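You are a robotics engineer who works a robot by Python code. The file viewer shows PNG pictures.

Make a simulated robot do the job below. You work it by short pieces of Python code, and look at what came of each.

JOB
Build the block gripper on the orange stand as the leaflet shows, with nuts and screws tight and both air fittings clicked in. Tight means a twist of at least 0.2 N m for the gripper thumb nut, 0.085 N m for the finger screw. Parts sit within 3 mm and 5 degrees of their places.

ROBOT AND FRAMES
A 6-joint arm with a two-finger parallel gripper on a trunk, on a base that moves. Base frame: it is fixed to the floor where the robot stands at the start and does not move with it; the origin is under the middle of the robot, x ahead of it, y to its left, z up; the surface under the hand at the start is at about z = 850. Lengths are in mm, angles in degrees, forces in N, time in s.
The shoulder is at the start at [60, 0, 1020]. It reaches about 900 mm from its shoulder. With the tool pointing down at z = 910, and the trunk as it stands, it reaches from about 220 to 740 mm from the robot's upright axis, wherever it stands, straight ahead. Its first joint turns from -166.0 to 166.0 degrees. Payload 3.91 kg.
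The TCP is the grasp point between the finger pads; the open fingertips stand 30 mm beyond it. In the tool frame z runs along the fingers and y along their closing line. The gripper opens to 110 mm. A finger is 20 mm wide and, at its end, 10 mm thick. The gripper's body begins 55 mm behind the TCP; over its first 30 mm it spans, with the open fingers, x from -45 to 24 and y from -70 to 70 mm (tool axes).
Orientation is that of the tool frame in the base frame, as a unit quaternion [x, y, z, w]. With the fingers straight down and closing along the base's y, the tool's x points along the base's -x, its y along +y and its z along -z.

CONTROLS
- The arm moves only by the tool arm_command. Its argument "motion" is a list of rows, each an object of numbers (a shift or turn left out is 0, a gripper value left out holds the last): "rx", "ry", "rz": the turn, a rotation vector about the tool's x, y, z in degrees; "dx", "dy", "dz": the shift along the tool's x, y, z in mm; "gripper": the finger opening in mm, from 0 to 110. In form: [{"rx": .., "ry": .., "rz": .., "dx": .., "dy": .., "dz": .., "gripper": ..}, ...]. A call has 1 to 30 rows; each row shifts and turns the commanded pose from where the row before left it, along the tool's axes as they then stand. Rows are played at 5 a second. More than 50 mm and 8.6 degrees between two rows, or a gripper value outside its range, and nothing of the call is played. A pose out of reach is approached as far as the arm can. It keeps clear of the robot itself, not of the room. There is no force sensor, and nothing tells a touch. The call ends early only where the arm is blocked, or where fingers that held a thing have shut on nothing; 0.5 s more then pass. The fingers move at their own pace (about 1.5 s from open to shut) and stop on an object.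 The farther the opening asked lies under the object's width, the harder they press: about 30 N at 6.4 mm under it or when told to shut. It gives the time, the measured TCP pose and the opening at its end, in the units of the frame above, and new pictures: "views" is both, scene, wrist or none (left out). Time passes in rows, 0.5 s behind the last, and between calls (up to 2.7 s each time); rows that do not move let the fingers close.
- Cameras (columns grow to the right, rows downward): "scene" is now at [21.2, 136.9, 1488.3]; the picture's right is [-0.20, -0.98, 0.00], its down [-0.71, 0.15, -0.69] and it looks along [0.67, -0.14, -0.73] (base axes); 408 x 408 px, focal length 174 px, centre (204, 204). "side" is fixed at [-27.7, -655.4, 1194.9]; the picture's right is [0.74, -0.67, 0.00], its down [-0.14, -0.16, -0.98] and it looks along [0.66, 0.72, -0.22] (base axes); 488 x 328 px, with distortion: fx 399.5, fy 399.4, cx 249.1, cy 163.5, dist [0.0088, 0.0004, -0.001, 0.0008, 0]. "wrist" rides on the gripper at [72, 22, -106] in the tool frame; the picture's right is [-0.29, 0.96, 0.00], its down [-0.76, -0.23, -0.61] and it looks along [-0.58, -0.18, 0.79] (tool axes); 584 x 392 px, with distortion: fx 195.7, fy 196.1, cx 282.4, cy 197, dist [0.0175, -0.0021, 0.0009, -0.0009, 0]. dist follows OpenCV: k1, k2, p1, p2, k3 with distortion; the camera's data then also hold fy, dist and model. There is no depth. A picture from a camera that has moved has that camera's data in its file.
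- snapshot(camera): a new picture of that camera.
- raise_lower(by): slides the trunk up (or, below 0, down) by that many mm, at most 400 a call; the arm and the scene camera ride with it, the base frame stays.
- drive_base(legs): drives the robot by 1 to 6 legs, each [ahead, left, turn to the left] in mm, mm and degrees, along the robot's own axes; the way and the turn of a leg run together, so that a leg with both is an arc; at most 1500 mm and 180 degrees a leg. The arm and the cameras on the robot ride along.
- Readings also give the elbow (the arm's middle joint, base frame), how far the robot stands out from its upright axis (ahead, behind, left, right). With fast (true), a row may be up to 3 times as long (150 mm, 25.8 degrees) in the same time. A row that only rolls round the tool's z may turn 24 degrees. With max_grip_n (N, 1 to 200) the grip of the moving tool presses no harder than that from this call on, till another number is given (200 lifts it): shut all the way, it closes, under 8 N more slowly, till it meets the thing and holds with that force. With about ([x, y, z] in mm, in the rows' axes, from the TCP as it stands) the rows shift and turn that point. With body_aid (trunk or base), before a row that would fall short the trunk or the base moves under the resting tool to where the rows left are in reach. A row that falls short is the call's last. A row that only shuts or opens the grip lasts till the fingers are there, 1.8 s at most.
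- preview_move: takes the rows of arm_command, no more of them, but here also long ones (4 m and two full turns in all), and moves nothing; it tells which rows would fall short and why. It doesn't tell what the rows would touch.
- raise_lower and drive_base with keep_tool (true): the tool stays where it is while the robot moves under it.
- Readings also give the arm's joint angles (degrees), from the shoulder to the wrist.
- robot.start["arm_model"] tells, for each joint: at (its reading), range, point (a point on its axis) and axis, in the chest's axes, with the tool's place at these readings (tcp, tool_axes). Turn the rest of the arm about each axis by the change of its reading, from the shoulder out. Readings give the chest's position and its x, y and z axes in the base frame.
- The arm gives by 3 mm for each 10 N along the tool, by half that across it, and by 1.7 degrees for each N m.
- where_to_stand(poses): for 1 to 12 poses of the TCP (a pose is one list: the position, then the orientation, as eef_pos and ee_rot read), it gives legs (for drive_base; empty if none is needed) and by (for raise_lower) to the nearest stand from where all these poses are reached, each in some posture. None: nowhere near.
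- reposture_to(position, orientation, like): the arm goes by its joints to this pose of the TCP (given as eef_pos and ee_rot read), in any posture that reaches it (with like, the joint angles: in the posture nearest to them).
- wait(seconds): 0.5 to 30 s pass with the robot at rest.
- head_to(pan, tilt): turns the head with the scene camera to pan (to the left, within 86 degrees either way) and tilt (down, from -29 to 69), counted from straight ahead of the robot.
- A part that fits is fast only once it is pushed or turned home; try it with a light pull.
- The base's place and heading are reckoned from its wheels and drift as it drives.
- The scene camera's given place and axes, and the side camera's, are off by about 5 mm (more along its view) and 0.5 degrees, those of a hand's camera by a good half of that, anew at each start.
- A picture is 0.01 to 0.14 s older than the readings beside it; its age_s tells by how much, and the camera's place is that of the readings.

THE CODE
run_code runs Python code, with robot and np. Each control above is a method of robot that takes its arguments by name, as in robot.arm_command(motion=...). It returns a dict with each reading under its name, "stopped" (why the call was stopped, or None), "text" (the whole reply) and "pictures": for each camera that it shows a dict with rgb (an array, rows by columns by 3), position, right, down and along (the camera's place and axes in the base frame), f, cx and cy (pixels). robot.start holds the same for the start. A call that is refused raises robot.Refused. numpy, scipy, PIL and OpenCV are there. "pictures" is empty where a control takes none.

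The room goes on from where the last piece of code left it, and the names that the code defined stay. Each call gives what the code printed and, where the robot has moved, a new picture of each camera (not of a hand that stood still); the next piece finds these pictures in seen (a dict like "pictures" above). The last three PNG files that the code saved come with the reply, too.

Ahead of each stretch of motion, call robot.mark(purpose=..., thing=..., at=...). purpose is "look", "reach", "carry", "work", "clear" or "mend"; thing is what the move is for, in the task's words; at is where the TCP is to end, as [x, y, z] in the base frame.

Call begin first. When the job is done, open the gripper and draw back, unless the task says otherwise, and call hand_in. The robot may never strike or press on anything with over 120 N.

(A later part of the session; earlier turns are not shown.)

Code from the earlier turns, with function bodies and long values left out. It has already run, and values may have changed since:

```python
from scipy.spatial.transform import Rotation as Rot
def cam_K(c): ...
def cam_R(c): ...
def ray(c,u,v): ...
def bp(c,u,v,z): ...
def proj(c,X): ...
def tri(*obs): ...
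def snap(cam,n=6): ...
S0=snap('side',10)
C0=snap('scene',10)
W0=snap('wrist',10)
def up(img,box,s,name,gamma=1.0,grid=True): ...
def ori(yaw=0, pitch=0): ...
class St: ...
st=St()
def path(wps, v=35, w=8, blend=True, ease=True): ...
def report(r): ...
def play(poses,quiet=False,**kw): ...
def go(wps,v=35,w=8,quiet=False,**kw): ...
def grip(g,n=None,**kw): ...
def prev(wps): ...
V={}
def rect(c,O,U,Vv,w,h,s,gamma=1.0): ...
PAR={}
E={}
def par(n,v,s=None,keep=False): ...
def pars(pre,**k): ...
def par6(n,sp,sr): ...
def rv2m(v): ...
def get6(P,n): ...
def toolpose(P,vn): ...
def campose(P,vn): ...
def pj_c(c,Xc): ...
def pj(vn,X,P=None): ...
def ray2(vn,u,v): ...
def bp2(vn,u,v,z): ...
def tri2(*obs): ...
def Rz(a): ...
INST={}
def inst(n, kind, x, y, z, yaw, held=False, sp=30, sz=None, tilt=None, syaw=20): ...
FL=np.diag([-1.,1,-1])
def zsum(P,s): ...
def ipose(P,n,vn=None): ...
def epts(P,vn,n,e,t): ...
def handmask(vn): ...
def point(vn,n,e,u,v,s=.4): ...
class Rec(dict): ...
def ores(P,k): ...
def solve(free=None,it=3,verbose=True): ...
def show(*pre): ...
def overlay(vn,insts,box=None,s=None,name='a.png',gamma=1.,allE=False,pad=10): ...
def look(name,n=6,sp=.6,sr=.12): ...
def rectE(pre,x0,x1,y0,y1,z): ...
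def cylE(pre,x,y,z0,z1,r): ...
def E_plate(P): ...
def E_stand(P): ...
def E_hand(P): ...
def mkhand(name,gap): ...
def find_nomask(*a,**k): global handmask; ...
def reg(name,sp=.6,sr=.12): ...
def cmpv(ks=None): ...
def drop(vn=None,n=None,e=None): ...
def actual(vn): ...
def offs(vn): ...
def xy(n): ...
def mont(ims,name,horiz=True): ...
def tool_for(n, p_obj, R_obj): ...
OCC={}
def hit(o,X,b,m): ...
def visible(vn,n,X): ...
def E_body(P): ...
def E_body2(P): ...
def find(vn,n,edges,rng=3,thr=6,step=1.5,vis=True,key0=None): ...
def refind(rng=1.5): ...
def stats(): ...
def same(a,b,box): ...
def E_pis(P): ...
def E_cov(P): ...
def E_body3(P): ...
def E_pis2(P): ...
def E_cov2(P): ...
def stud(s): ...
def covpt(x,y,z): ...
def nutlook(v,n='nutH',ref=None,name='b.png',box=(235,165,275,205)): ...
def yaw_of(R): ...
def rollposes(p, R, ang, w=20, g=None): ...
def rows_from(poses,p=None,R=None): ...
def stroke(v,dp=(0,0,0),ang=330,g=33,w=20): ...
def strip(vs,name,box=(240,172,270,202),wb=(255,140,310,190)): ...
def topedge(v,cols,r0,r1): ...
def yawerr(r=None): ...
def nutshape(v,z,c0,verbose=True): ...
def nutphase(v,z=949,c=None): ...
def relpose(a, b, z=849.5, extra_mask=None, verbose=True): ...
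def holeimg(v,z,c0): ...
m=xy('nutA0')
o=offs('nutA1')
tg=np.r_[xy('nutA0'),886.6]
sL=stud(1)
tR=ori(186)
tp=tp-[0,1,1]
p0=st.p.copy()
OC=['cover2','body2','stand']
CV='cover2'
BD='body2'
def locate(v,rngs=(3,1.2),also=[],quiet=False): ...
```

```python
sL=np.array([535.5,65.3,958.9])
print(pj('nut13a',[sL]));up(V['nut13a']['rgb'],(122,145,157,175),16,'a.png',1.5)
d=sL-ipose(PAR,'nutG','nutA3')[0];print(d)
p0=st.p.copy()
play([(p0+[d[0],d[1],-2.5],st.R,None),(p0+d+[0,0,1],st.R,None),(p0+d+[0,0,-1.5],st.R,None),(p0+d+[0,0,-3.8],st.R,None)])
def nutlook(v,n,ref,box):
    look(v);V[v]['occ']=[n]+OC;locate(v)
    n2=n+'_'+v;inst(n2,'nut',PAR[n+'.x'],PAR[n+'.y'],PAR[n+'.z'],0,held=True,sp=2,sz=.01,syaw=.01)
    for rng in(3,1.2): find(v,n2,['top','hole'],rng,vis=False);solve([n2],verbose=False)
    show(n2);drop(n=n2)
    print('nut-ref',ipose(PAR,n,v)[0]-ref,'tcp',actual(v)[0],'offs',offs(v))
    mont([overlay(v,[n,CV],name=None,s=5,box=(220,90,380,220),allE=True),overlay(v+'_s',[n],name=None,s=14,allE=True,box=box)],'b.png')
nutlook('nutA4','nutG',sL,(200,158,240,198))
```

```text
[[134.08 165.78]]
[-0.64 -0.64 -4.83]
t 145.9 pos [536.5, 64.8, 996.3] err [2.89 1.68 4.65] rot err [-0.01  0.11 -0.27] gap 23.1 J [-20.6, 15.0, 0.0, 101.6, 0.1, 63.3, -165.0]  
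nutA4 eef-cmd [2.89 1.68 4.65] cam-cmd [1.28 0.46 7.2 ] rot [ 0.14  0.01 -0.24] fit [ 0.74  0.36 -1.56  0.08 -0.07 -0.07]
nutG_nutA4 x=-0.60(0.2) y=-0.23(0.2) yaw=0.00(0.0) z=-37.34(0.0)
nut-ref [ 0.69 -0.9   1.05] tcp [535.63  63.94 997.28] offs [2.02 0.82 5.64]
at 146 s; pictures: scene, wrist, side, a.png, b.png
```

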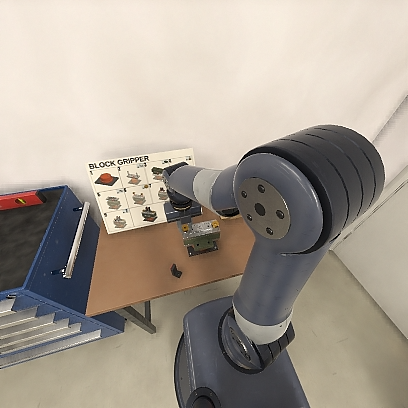

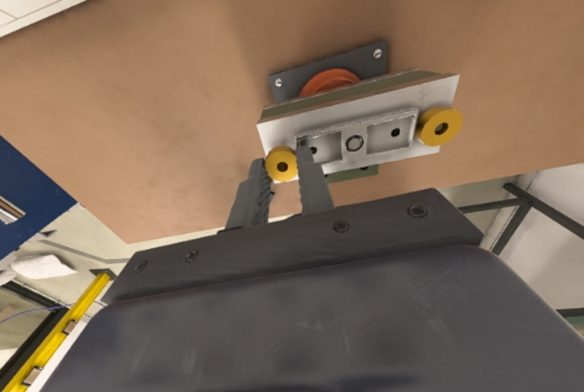

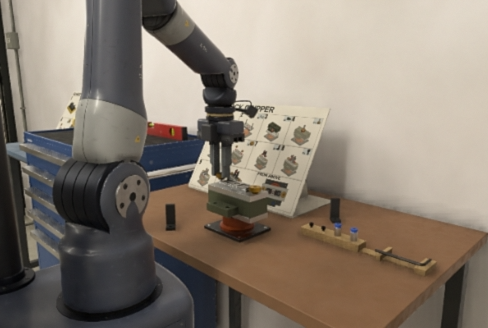

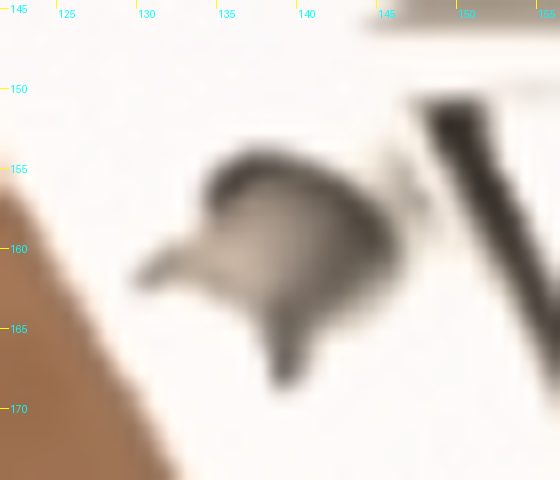

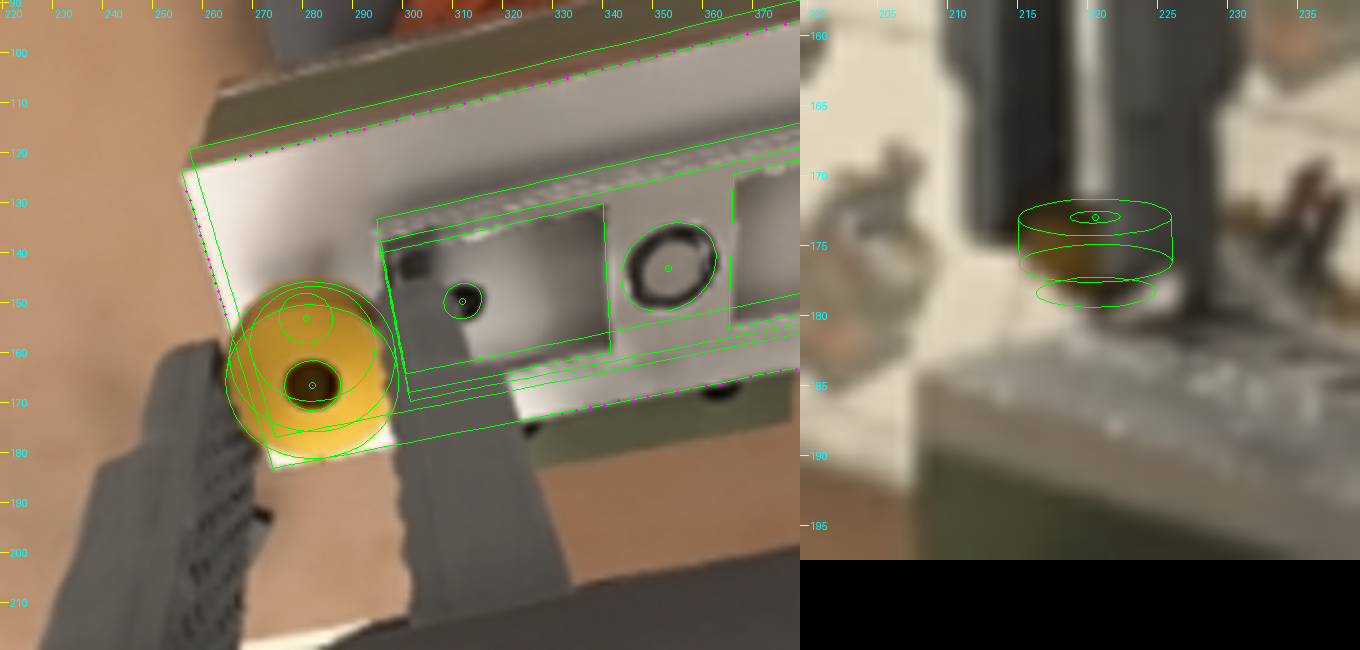

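```python
p0=st.p.copy()
play([(p0+[-.4,.5,4],st.R,None),(p0+[-.8,1.1,4],st.R,None),(p0+[-.8,1.1,2],st.R,None)])
nutlook('nutA5','nutG',sL,(200,158,240,198))
```

```text
t 146.8 pos [534.8, 63.9, 994.0] err [ 1.99 -0.32  0.35] rot err [-0.01  0.11 -0.27] gap 23.1 J [-20.8, 15.0, 0.0, 102.0, 0.1, 63.1, -164.8]  
nutA5 eef-cmd [ 1.99 -0.32  0.35] cam-cmd [1.48 0.3  0.93] rot [ 0.01  0.14 -0.38] fit [ 0.3   0.09 -0.33 -0.05 -0.03  0.01]
nutG_nutA5 x=-0.61(0.2) y=-0.23(0.2) yaw=-0.00(0.0) z=-37.34(0.0)
nut-ref [-0.46 -0.4  -1.99] tcp [534.59  64.61 994.25] offs [1.78 0.39 0.6 ]
at 147 s; pictures: scene, wrist, side, b.png
```

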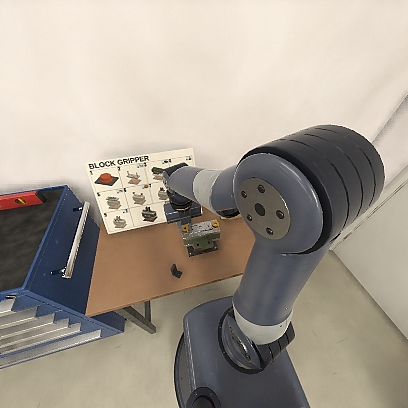

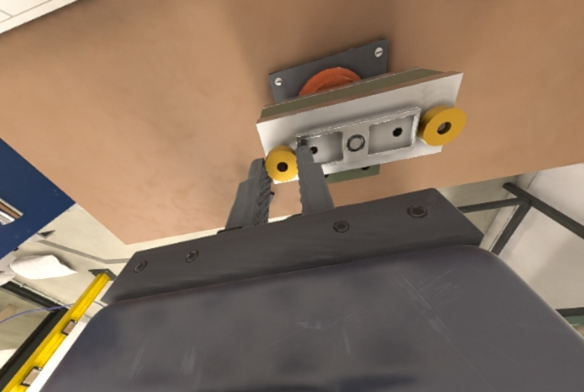

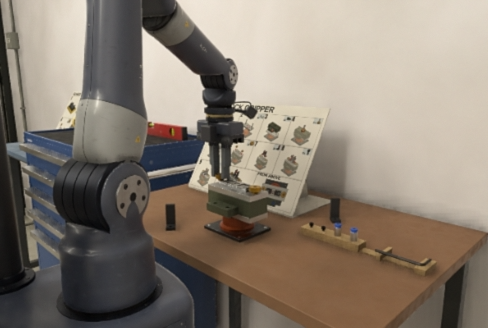

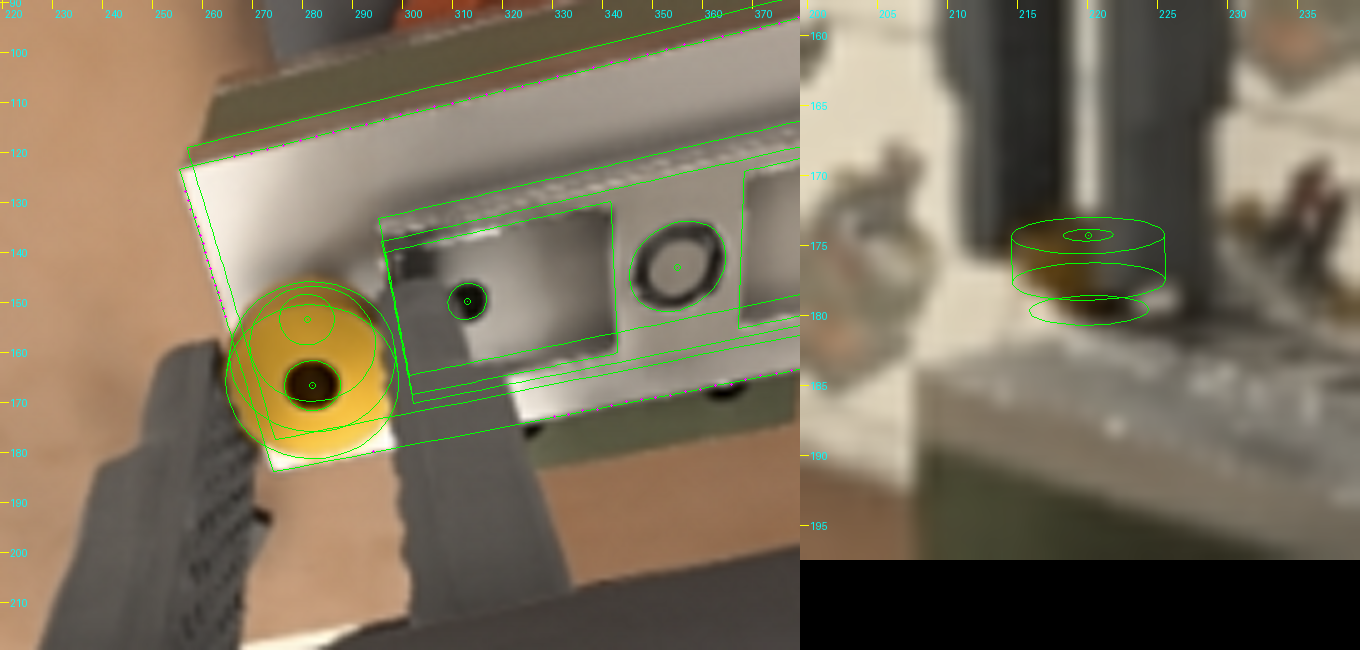

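```python
robot.mark(purpose='work',thing='screw the left gripper thumb nut down',at=[535,65,990])
p1=st.p+[.4,.3,0];p1[2]=989.9
play([((st.p+p1)/2,st.R,None),(p1,st.R,None)]+rollposes(p1,st.R,330,20))
nutlook('nutA6','nutG',sL,(200,158,240,198))
assert actual('nutA6')[0][2]<992.5
sL=np.array([535.2,65.0,958.9])
def stroke2(v,zc,ctr,ang=330,back=330):
    p1=st.p.copy();p1[2]=zc
    play([(p1,st.R,33)]+rollposes(p1,st.R,-back,24),quiet=True)
    look(v+'o');V[v+'o']['occ']=OC;locate(v+'o');a=actual(v+'o')[0];e=np.r_[ctr[:2]-a[:2],0]
    if np.linalg.norm(e)<.8: e*=0
    if a[2]<989.6: e[2]=989.9-a[2]
    p1=st.p+e*[.7,.7,1]
    play([(p1,st.R,0)]+([(p1,st.R,0)]*2 if e.any() else [])+rollposes(p1,st.R,ang,20))
    look(v);V[v]['occ']=OC;locate(v);print('tcp',a,actual(v)[0],'yawerr',yawerr())
for i,zc in((7,989.7),(8,989.4),(9,989.2)): stroke2('nutA%d'%i,zc,sL)
for i in(6,7,8,9): print(topedge('nutA%d'%i,(218,221),171,180))
strip(['nutA6','nutA7','nutA8','nutA9o','nutA9'],'a.png',box=(205,163,235,193))
```

```text
t 151.2 pos [535.6, 65.7, 991.3] err [2.39 1.18 1.4 ] rot err [-0.11  0.33 -0.36] gap 23.1 J [-20.9, 15.5, 0.0, 102.2, 0.0, 62.6, 165.3]  
nutA6 eef-cmd [2.39 1.18 1.4 ] cam-cmd [ 0.54 -0.58  2.4 ] rot [-0.1   0.36 -0.39] fit [ 0.75  0.53 -1.79 -0.01 -0.04 -0.03]
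nutG_nutA6 x=-0.64(0.1) y=-0.21(0.2) yaw=-0.00(0.0) z=-37.34(0.0)
nut-ref [-0.92 -0.37 -5.73] tcp [534.49  64.47 990.51] offs [ 1.29 -0.06  0.61]
nutA7o eef-cmd [2.59 1.48 1.9 ] cam-cmd [-0.13  0.11  0.47] rot [-0.33  0.19 -0.33] fit [ 1.06  0.28  0.57  0.04 -0.04 -0.04]
t 159.8 pos [537.3, 66.9, 989.7] err [3.35 2.31 0.  ] rot err [ 0.18 -0.18 -0.62] gap 22.9 J [-20.9, 15.6, 0.0, 102.2, 0.2, 62.0, 165.6]  
nutA7 eef-cmd [3.35 2.31 0.  ] cam-cmd [2.81 1.46 0.16] rot [ 0.21 -0.12 -0.58] fit [ 0.15  0.36 -0.32 -0.01  0.05 -0.03]
tcp [534.13  64.91 990.74] [536.92  66.41 989.54] yawerr -0.6001819040022387
nutA8o eef-cmd [ 2.05  1.31 -1.4 ] cam-cmd [3.16 0.48 0.76] rot [ 0.03  0.04 -0.15] fit [-1.09  0.11 -0.87 -0.02  0.06 -0.26]
t 168.7 pos [535.2, 65.8, 990.1] err [1.82 1.34 0.09] rot err [-0.11 -0.04 -0.62] gap 23.1 J [-21.0, 15.4, 0.0, 102.4, -0.1, 62.2, 165.7]  
nutA8 eef-cmd [1.82 1.34 0.09] cam-cmd [-0.11 -0.85  0.88] rot [-0.04 -0.02 -0.61] fit [ 1.14  1.02 -1.58 -0.06 -0.04 -0.  ]
tcp [536.02  65.18 989.29] [534.41  64.63 989.31] yawerr -0.6103848370770109
nutA9o eef-cmd [1.82 0.44 0.  ] cam-cmd [ 1.57 -0.25  0.23] rot [ 0.06 -0.07 -0.3 ] fit [ 0.41  0.58 -0.4   0.08 -0.01 -0.02]
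t 178.0 pos [533.8, 66.9, 990.6] err [0.42 2.44 0.53] rot err [-0.18 -0.18 -0.98] gap 0.0 J [-21.0, 15.3, 0.0, 102.5, -0.2, 62.2, 166.1]  
nutA9 eef-cmd [0.42 2.44 0.53] cam-cmd [-0.29  0.35  0.4 ] rot [-0.13  0.01 -0.89] fit [ 0.37  0.19 -0.28 -0.11 -0.09 -0.06]
tcp [535.35  64.79 989.03] [533.46  65.   990.19] yawerr -0.9358219540640522
(np.float64(174.66396675159717), array([0.51, 0.53, 0.53, 0.36, 0.13, 0.1 , 0.05, 0.02, 0.02]))
(np.float64(175.126546245651), array([0.51, 0.52, 0.54, 0.52, 0.19, 0.05, 0.06, 0.02, 0.01]))
(np.float64(175.71601335180148), array([0.51, 0.52, 0.54, 0.53, 0.35, 0.13, 0.08, 0.03, 0.01]))
(np.float64(178.69672978211082), array([0.14, 0.14, 0.14, 0.14, 0.14, 0.14, 0.13, 0.1 , 0.19]))
at 178 s; pictures: scene, wrist, side, b.png, a.png
```

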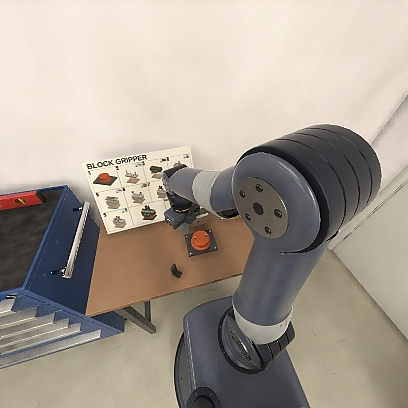

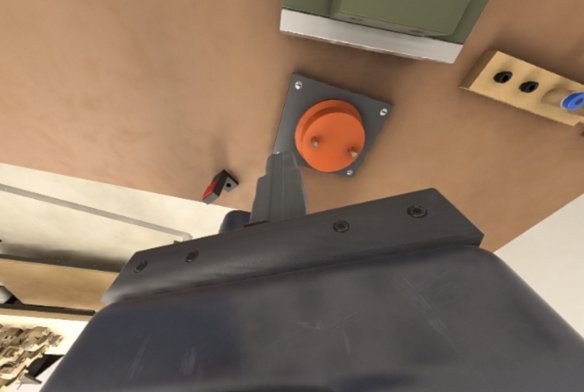

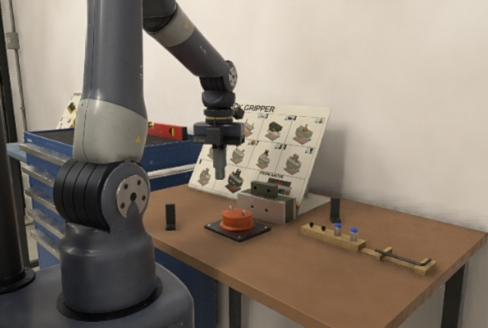

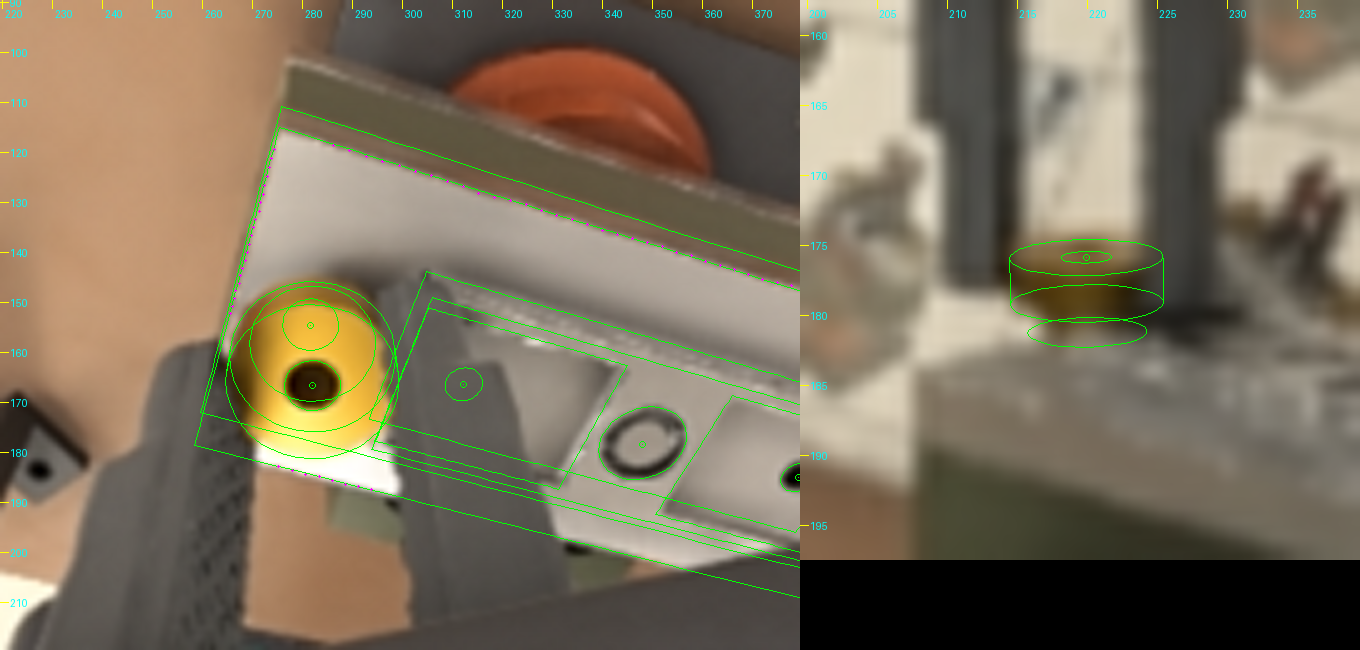

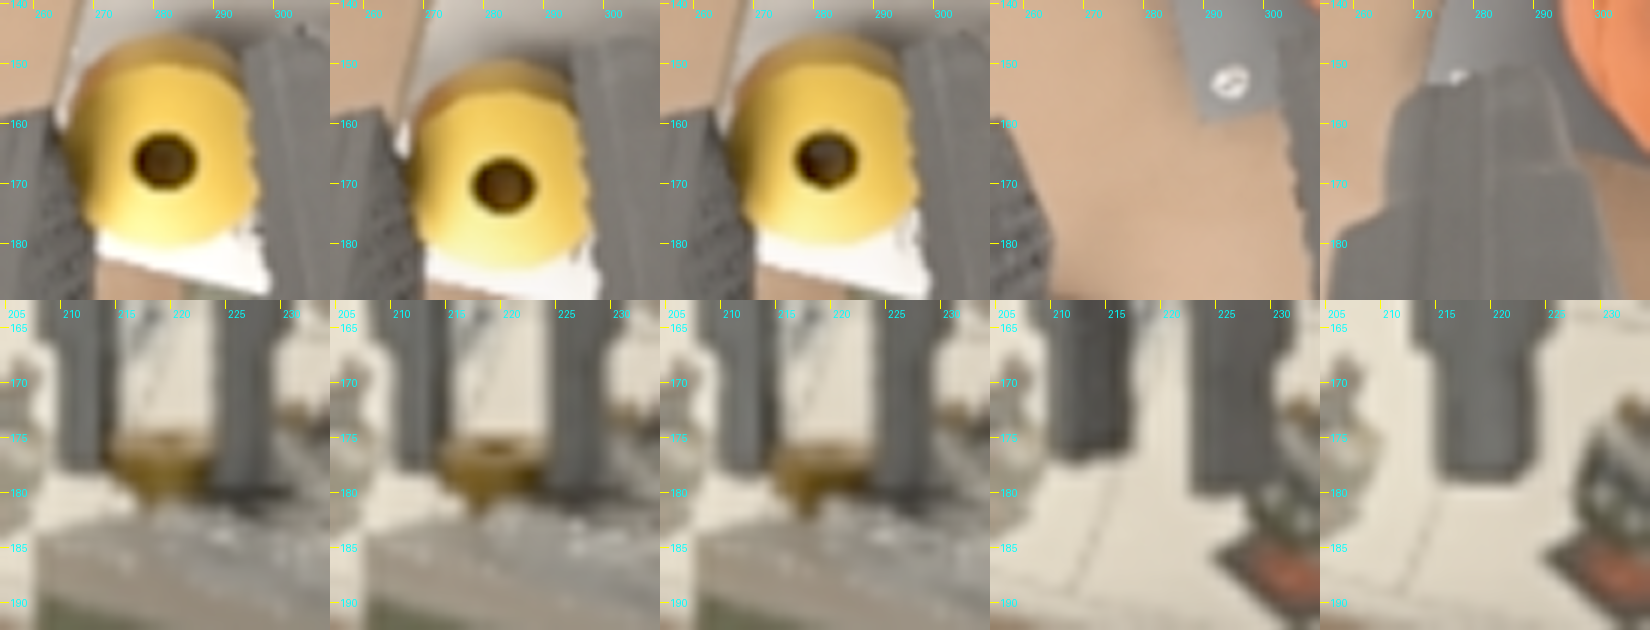

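```python
for v in('nutA9o','nutA9'): drop(v);reg(v);V[v]['occ']=['stand']
C1=snap('scene',8)
mont([up(V['nutA9_s']['rgb'],(175,95,350,250),6,None,.8),up(V['plate1_s']['rgb'],(260,95,350,250),6,None,.8)],'a.png')
mont([up(V['nutA9']['rgb'],(240,0,584,190),4,None),up(V['nutA9o']['rgb'],(100,0,444,190),4,None)],'b.png',False)
up(C1['rgb'],(75,135,250,290),7,'c.png')
```

```text
at 178 s; pictures: a.png, b.png, c.png
```

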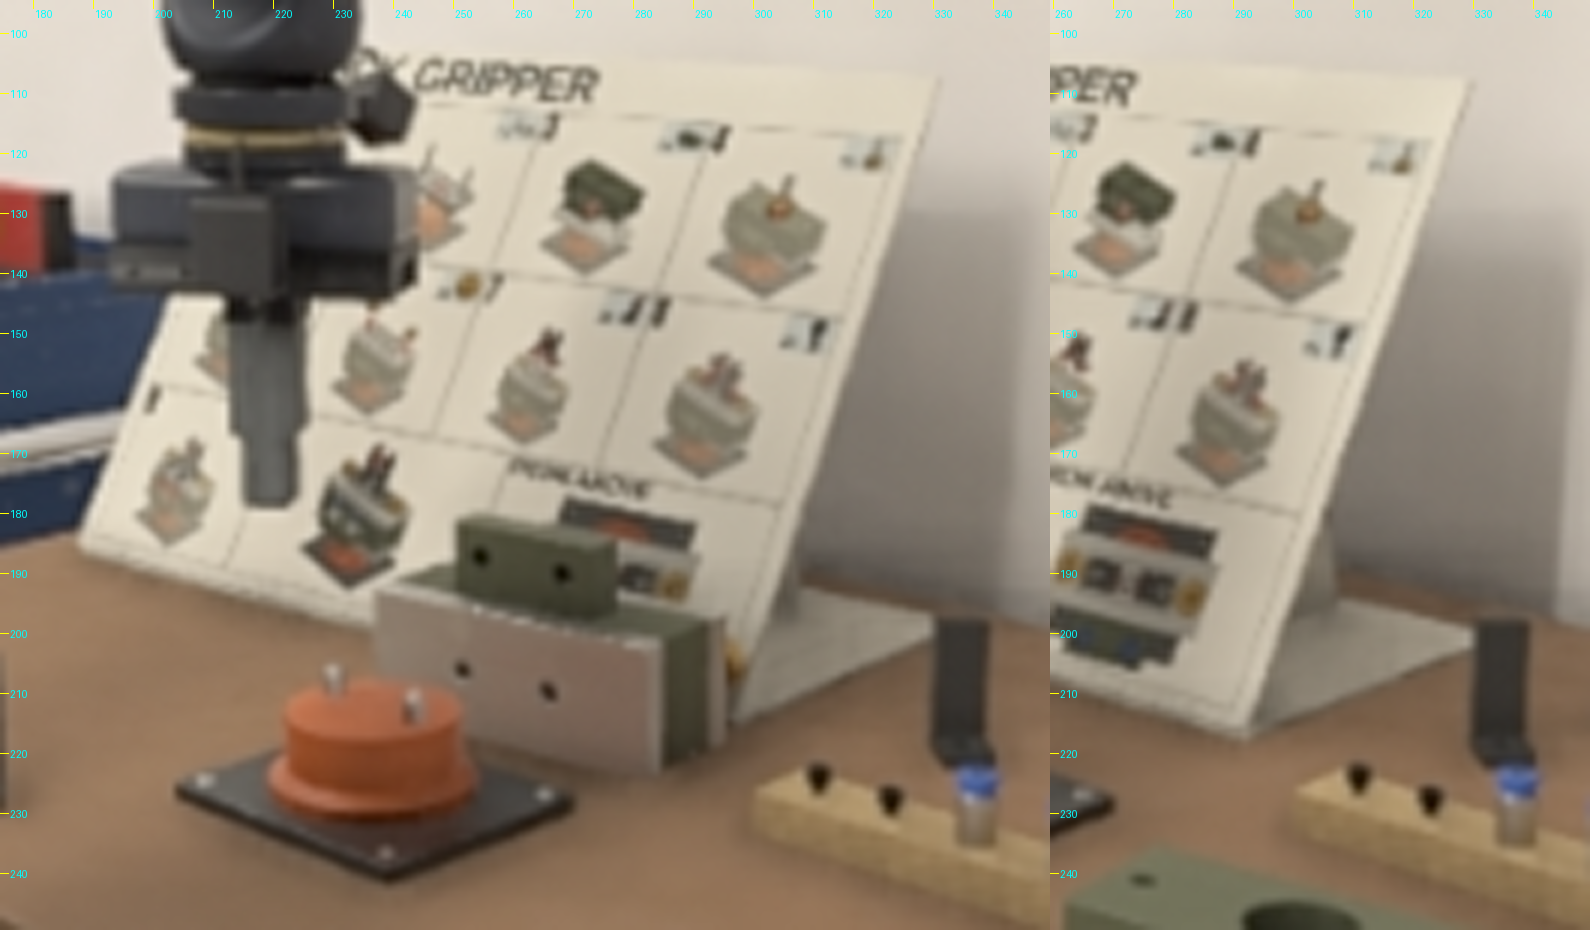

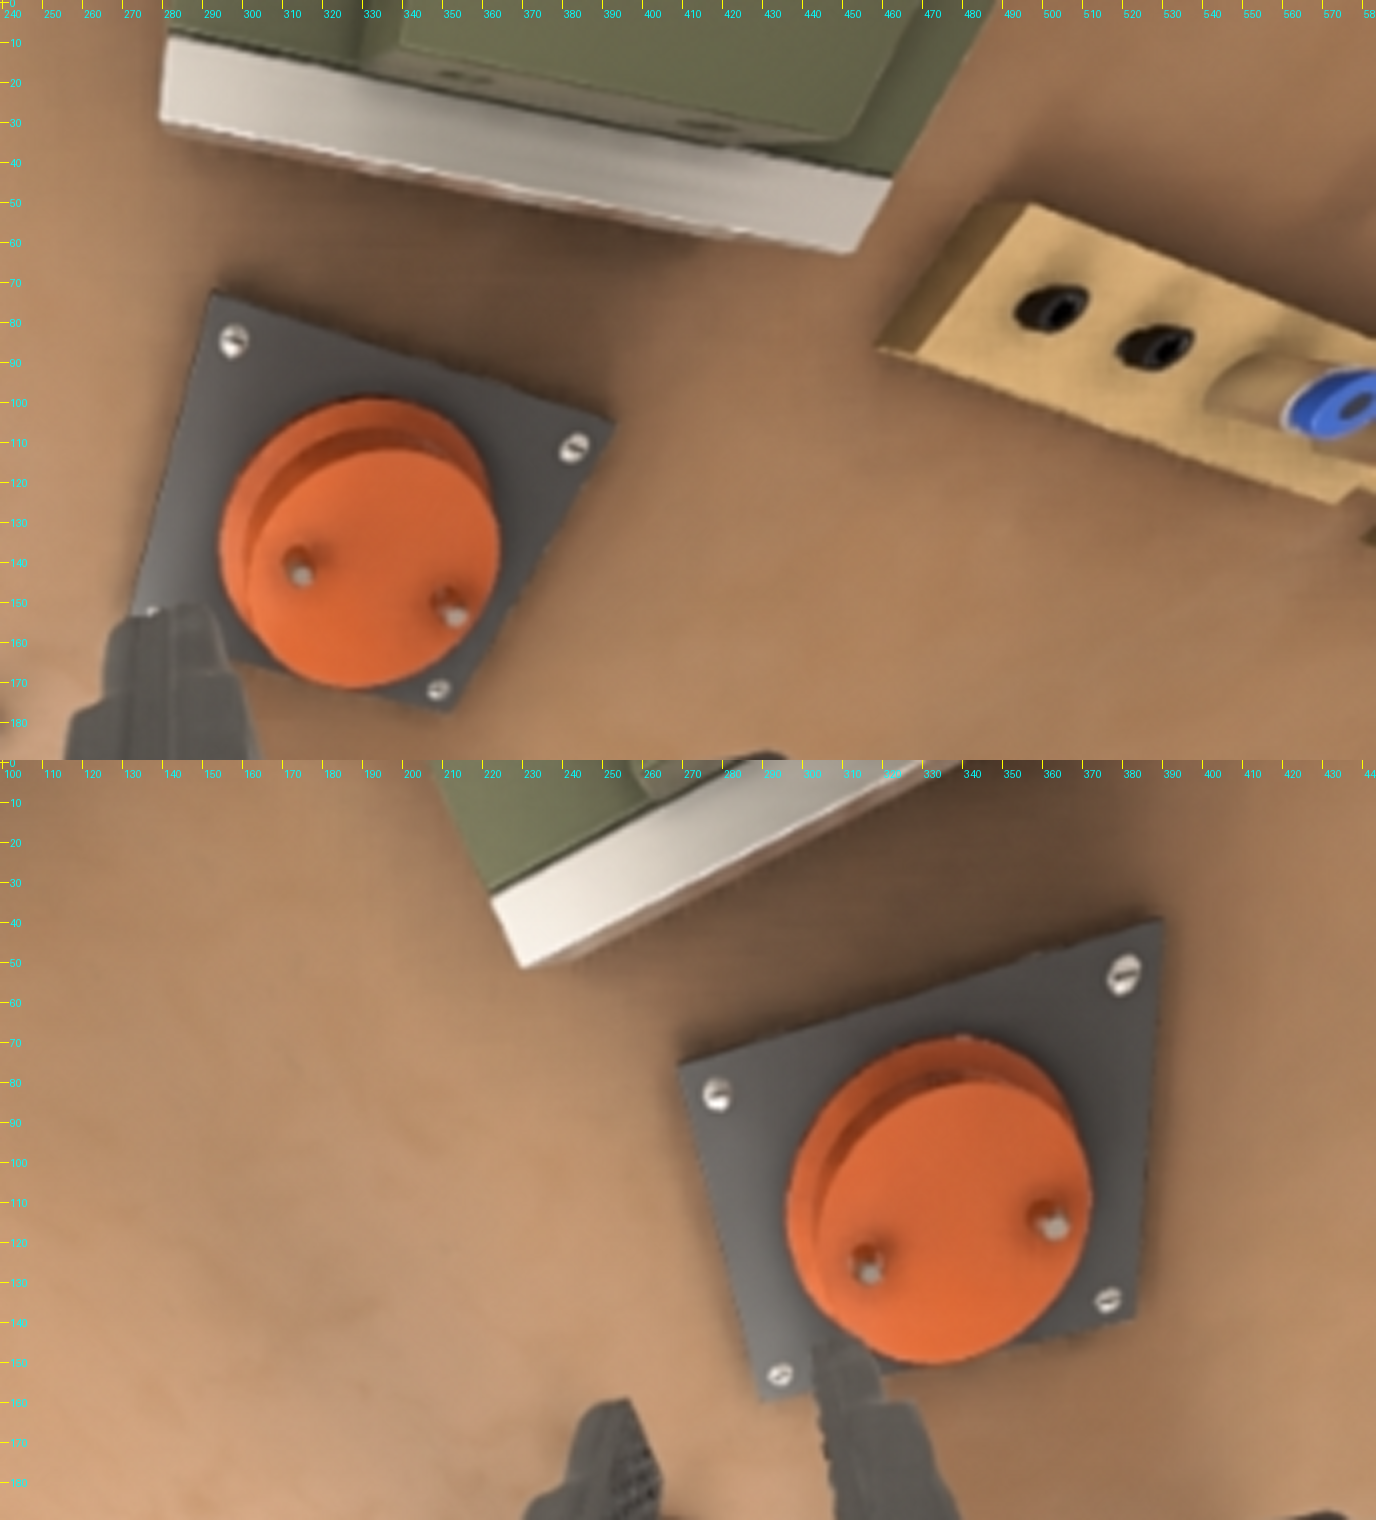

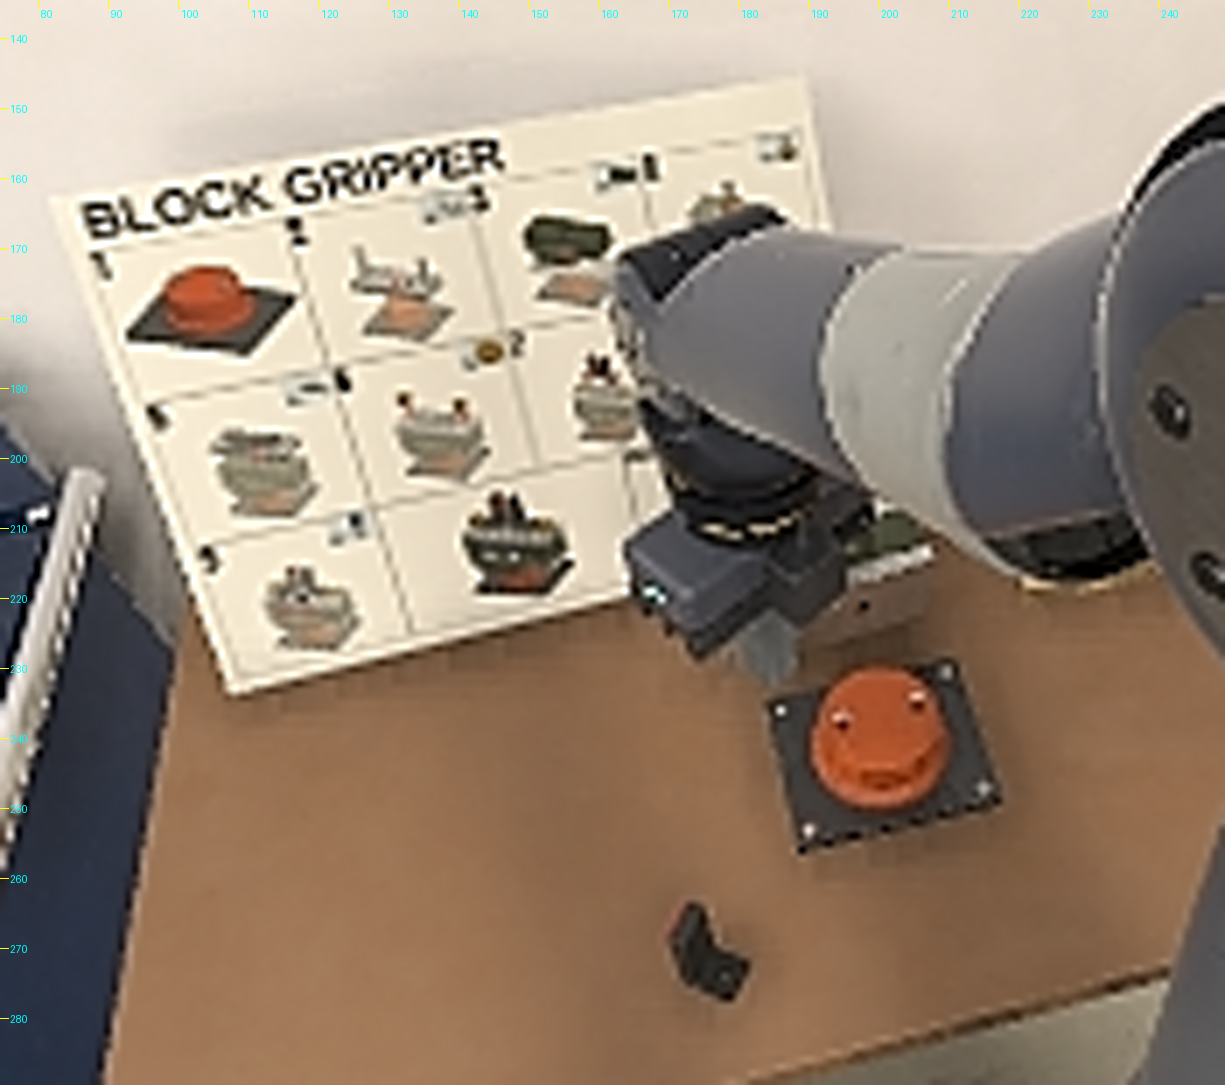

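```python
pars('sk',H=(60,1),ph=(12,.7),lh=(30,1))
def E_stack(P):
    L,W,H=P['pl.L'],P['pl.W'],P['sk.H'];lx,ly=P['bd.lx'],P['bd.ly'];a,b=P['sk.ph'],P['sk.lh']
    d={**rectE('t',-L,L,-W,W,H),**rectE('b',-L,L,-W,W,0),**rectE('m',-L,L,-W,W,a),**rectE('l',-lx,lx,W,ly,b),**rectE('k',-lx,lx,W,ly,a)}
    for s,n in((1,'p'),(-1,'m')):
        d['h'+n]=('P',(s*P['pl.pin'],0,0));d['q'+n]=('P',(s*P['bd.px'],P['bd.py'],a));d['p'+n]=('C',(s*P['bd.px'],P['bd.py'],b),P['bd.pr']);d['w'+n]=('L',(s*lx,ly,a),(s*lx,ly,b))
        d['n'+n]=('C',(s*P['pl.stud'],0,H+14+(P['sk.dn'] if s>0 else 0)),P['nt.R'])
        for s2,n2 in((1,'p'),(-1,'m')): d['v'+n+n2]=('L',(s*L,s2*W,0),(s*L,s2*W,H))
    return d
par('sk.dn',1.8,1);E['stack']=E_stack
OCC['stack']=lambda P:[((-P['pl.L'],-P['pl.W'],0),(P['pl.L'],P['pl.W'],P['sk.H'])),((-P['bd.lx'],20,12),(P['bd.lx'],P['bd.ly'],30)),((-42,-14,50),(42,14,69.5)),('cyl',57,0,65,75,12.8),('cyl',-57,0,65,74,12.8)]
a=bp2('nutA9',279.5,29.5,904.5);b=bp2('nutA9',452,63,904.5);print(a,b,np.linalg.norm(a-b));m=(a+b)/2
inst('stk0','stack',m[0],m[1],876.5,np.degrees(np.arctan2(*(a-b)[[1,0]])),sz=1.5,tilt=1.5);INST['stk0']['R0']=rv2m([90,0,0])
for v in('nutA9','nutA9o'): V[v]['occ']=['stand','stk0']
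for rng in(3,1.5,1.2):
    for v in('nutA9','nutA9o'):
        find(v,'stand',['top','tym','txp','txm','typ'],rng);find(v,'stk0',['byp','myp','vpp','vmp','kyp','wm','wp'],rng)
    point('nutA9_s','stk0','hp',251.6,206.2);point('nutA9_s','stk0','hm',266,209.6);point('nutA9_s','stk0','qp',254.7,187.1);point('nutA9_s','stk0','qm',268.3,190)
    solve(['stk0','sk.','v_nutA9'])
show('stk0','sk');cmpv(['nutA9','nutA9o'])
mont([overlay('nutA9',['stk0','stand'],name=None,s=3.5,box=(260,0,500,190)),overlay('nutA9_s',['stk0'],name=None,s=9,allE=True)],'a.png')
print('leaflet BR',bp2('nutA9_s',297,214.5,848.5),'was',bp2('nutA9_s',292,217.5,848.5),'BL',bp2('nutA9_s',187.5,186,848.5))
print('rack corner',bp2('nutA9',459,87,848.5),bp2('nutA9',484,51,848.5))
```

```text
[608.49  91.97 904.5 ] [631.66 -44.82 904.5 ] 138.73281360878073
median px 0.36 n 749
median px 0.29 n 747
median px 0.28 n 741
stk0 x=620.40(0.2) y=23.94(0.2) yaw=99.67(0.1) z=878.04(0.4) ta=0.30(0.2) tb=0.50(0.3)
sk H=60.00(1.0) ph=11.04(0.1) lh=30.00(1.0) dn=1.80(1.0)
nutA9 eef-cmd [0.42 2.44 0.53] cam-cmd [-0.29  0.35  0.4 ] rot [-0.13  0.01 -0.89] fit [ 0.61  0.31 -0.02  0.04 -0.03 -0.1 ]
nutA9o eef-cmd [1.82 0.44 0.  ] cam-cmd [ 1.57 -0.25  0.23] rot [ 0.06 -0.07 -0.3 ] fit [ 0.33  0.86  0.59  0.03  0.01 -0.  ]
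leaflet BR [717.79 -18.17 848.5 ] was [691.55 -24.42 848.5 ] BL [664.07 400.16 848.5 ]
rack corner [ 626.41 -108.26  848.5 ] [ 658.34 -105.3   848.5 ]
at 178 s; pictures: a.png
```

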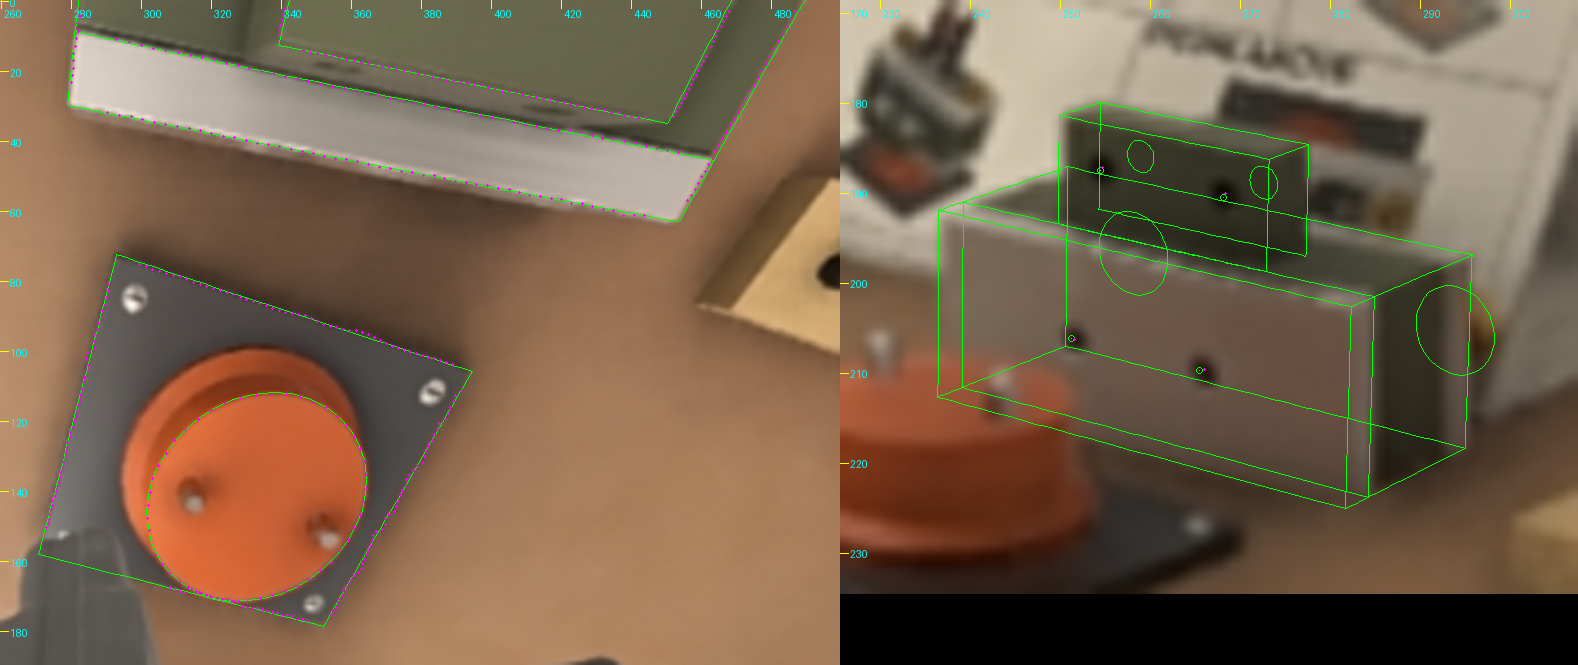

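```python
p,R=ipose(PAR,'stk0');lc=p+R@[0,44,20.5];yw=PAR['stk0.yaw']-90;Rg=ori(yw,-20);dz=Rg.apply([0,0,1]);tg=lc-22*dz;print(lc,tg)
hov=tg+[0,0,42]
# preview the whole recovery
piv=np.array([580,250,849.5]);ax=Rz(yw)@[0,-1,0];rel=lc-(p+R@[0,-28,0])
def arc(a,pt): 
    Rt=ori(yw,pt);return (piv+Rot.from_rotvec(np.radians(a)*ax).apply(rel)-22*Rt.apply([0,0,1]),Rt)
prev([([560,55,1020],ori(-80)),(hov,Rg),(tg,Rg)]+[arc(a,min(a,60)-20) for a in(0,15,30,45,60,75,90)])
robot.mark(purpose='mend',thing='fallen gripper stack, by its ledge',at=[float(a) for a in tg])
go([([545,60,1010],ori(-110),30),([600,40,1010],ori(-20,-8),90),(hov+[0,0,8],Rg,90),(hov,Rg,90)],v=30,w=8.4)
look('stk1');V['stk1']['occ']=['stk0','stand']
for rng in(3,1.5,1.2):
    find('stk1','stand',['top','tym','txp','txm','typ'],rng);find('stk1','stk0',['byp','bxp','bxm','bym','kyp','kxp','kxm','lyp'],rng);solve(['v_stk1']+(['stk0','sk.'] if rng<3 else []))
show('stk0','sk');cmpv(['stk1'])
overlay('stk1',['stk0','stand'],name='a.png',s=4,allE=True)
```

```text
[640.99  27.15 921.88] [648.41  28.42 942.55]
every row is in reach
t 182.5 pos [651.3, 27.0, 986.6] err [ 2.89 -1.42  2.05] rot err [ 0.01 -0.02 -1.05] gap 88.4 J [-10.7, 40.5, 0.0, 68.3, 0.7, 91.2, 2.0]  
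median px 0.33 n 429
median px 0.29 n 718
median px 0.28 n 708
stk0 x=620.60(0.1) y=23.99(0.1) yaw=99.62(0.1) z=877.97(0.2) ta=0.33(0.1) tb=0.24(0.2)
sk H=59.98(1.0) ph=10.95(0.1) lh=30.34(0.2) dn=1.80(1.0)
stk1 eef-cmd [ 2.89 -1.42  2.05] cam-cmd [ 2.41 -1.33  1.33] rot [-0.08 -0.02 -0.92] fit [ 0.07  0.53  0.72  0.04  0.18 -0.02]
at 182 s; pictures: scene, wrist, side, a.png
```

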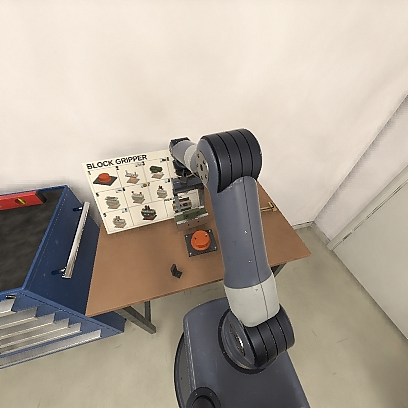

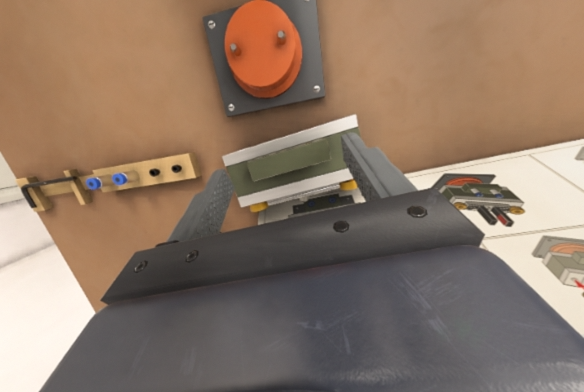

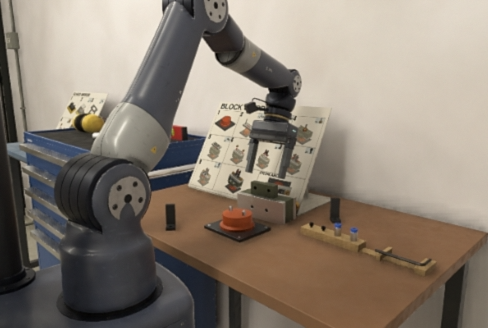

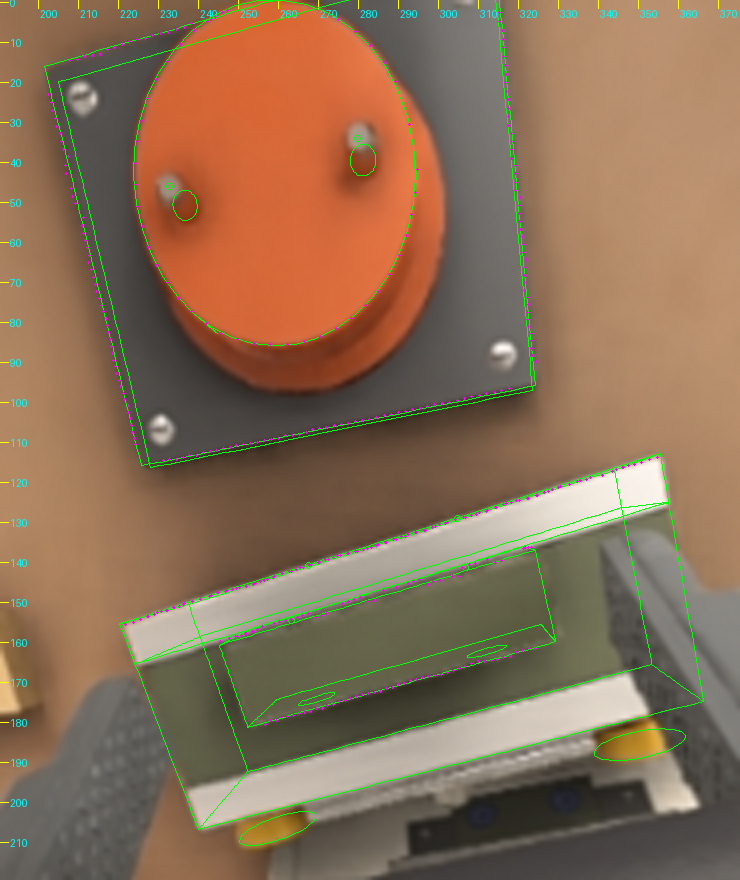

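```python
def sync(v):
    p,R=actual(v);st.p=p.copy();st.R=Rot.from_matrix(R)
sync('stk1')
p,R=ipose(PAR,'stk0');lc=p+R@[0,44,21];yw=PAR['stk0.yaw']-90;Rg=ori(yw,-20);dz=Rg.apply([0,0,1]);tg=lc-21*dz
go([(tg+[0,0,22],Rg,86),(tg,Rg,86)],v=16)
grip(0)
look('stk2')
go([(tg+[-5,0,13],Rg)],v=6)
look('stk3');cmpv(['stk2','stk3'])
def to_held(n,src,v,**k):
    p,R=ipose(PAR,src,v);tp,tR=actual(v);ph=FL@tR.T@(p-tp);Rh=FL@tR.T@R
    inst(n,INST[src]['kind'],*ph,0,held=True,**k);INST[n]['R0']=Rh
for v in('stk2','stk3'):
    n='stkH'+v[-1];to_held(n,'stk0','stk2',sp=3,sz=3,tilt=3,syaw=1);V[v]['occ']=[n,'stand']
    for rng in(4,2,1.2):
        find(v,'stand',['top','tym','txp','txm','typ'],min(rng,3));find(v,n,['byp','bxp','bxm','myp','vpp','vmp','kyp','lyp'],rng);solve([n,'v_'+v],verbose=False)
    show(n)
cmpv(['stk2','stk3'])
mont([overlay('stk3',['stkH3'],name=None,s=4,allE=True),overlay('stk3_s',['stkH3'],name=None,s=8,allE=True)],'a.png')
```

```text
t 183.6 pos [648.3, 28.0, 940.1] err [-0.27 -0.44 -1.54] rot err [-0.3  -0.5   0.34] gap 85.6 J [-11.2, 43.3, 0.0, 72.1, 0.2, 84.3, 1.4]  
t 185.1 pos [647.8, 28.2, 940.3] err [-0.77 -0.24 -1.34] rot err [-0.3  -0.5   0.34] gap 71.8 J [-11.2, 43.2, 0.0, 72.2, 0.2, 84.3, 1.4]  
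t 186.4 pos [642.3, 29.0, 954.0] err [-1.27  0.56 -0.64] rot err [ 0.01 -0.11  0.29] gap 71.8 J [-11.4, 41.3, 0.0, 72.8, 0.5, 85.7, 1.5]  
stk2 eef-cmd [-0.77 -0.24 -1.34] cam-cmd [-1.59  0.62 -2.15] rot [-0.18 -0.32  0.25] fit [0. 0. 0. 0. 0. 0.]
stk3 eef-cmd [-1.27  0.56 -0.64] cam-cmd [-3.62  2.2   0.46] rot [-0.06 -0.06  0.3 ] fit [0. 0. 0. 0. 0. 0.]
stkH2 x=-3.33(0.2) y=-0.03(0.1) yaw=0.95(0.4) z=-68.08(0.6) ta=2.53(1.0) tb=-1.73(0.2)
stkH3 x=-3.36(0.2) y=0.00(0.1) yaw=1.00(0.4) z=-68.04(0.6) ta=2.65(1.0) tb=-1.66(0.2)
stk2 eef-cmd [-0.77 -0.24 -1.34] cam-cmd [-1.59  0.62 -2.15] rot [-0.18 -0.32  0.25] fit [ 0.09 -0.31  0.73 -0.01  0.04 -0.02]
stk3 eef-cmd [-1.27  0.56 -0.64] cam-cmd [-3.62  2.2   0.46] rot [-0.06 -0.06  0.3 ] fit [ 1.02 -0.3   0.12 -0.01 -0.02 -0.02]
at 186 s; pictures: scene, wrist, side, a.png
```

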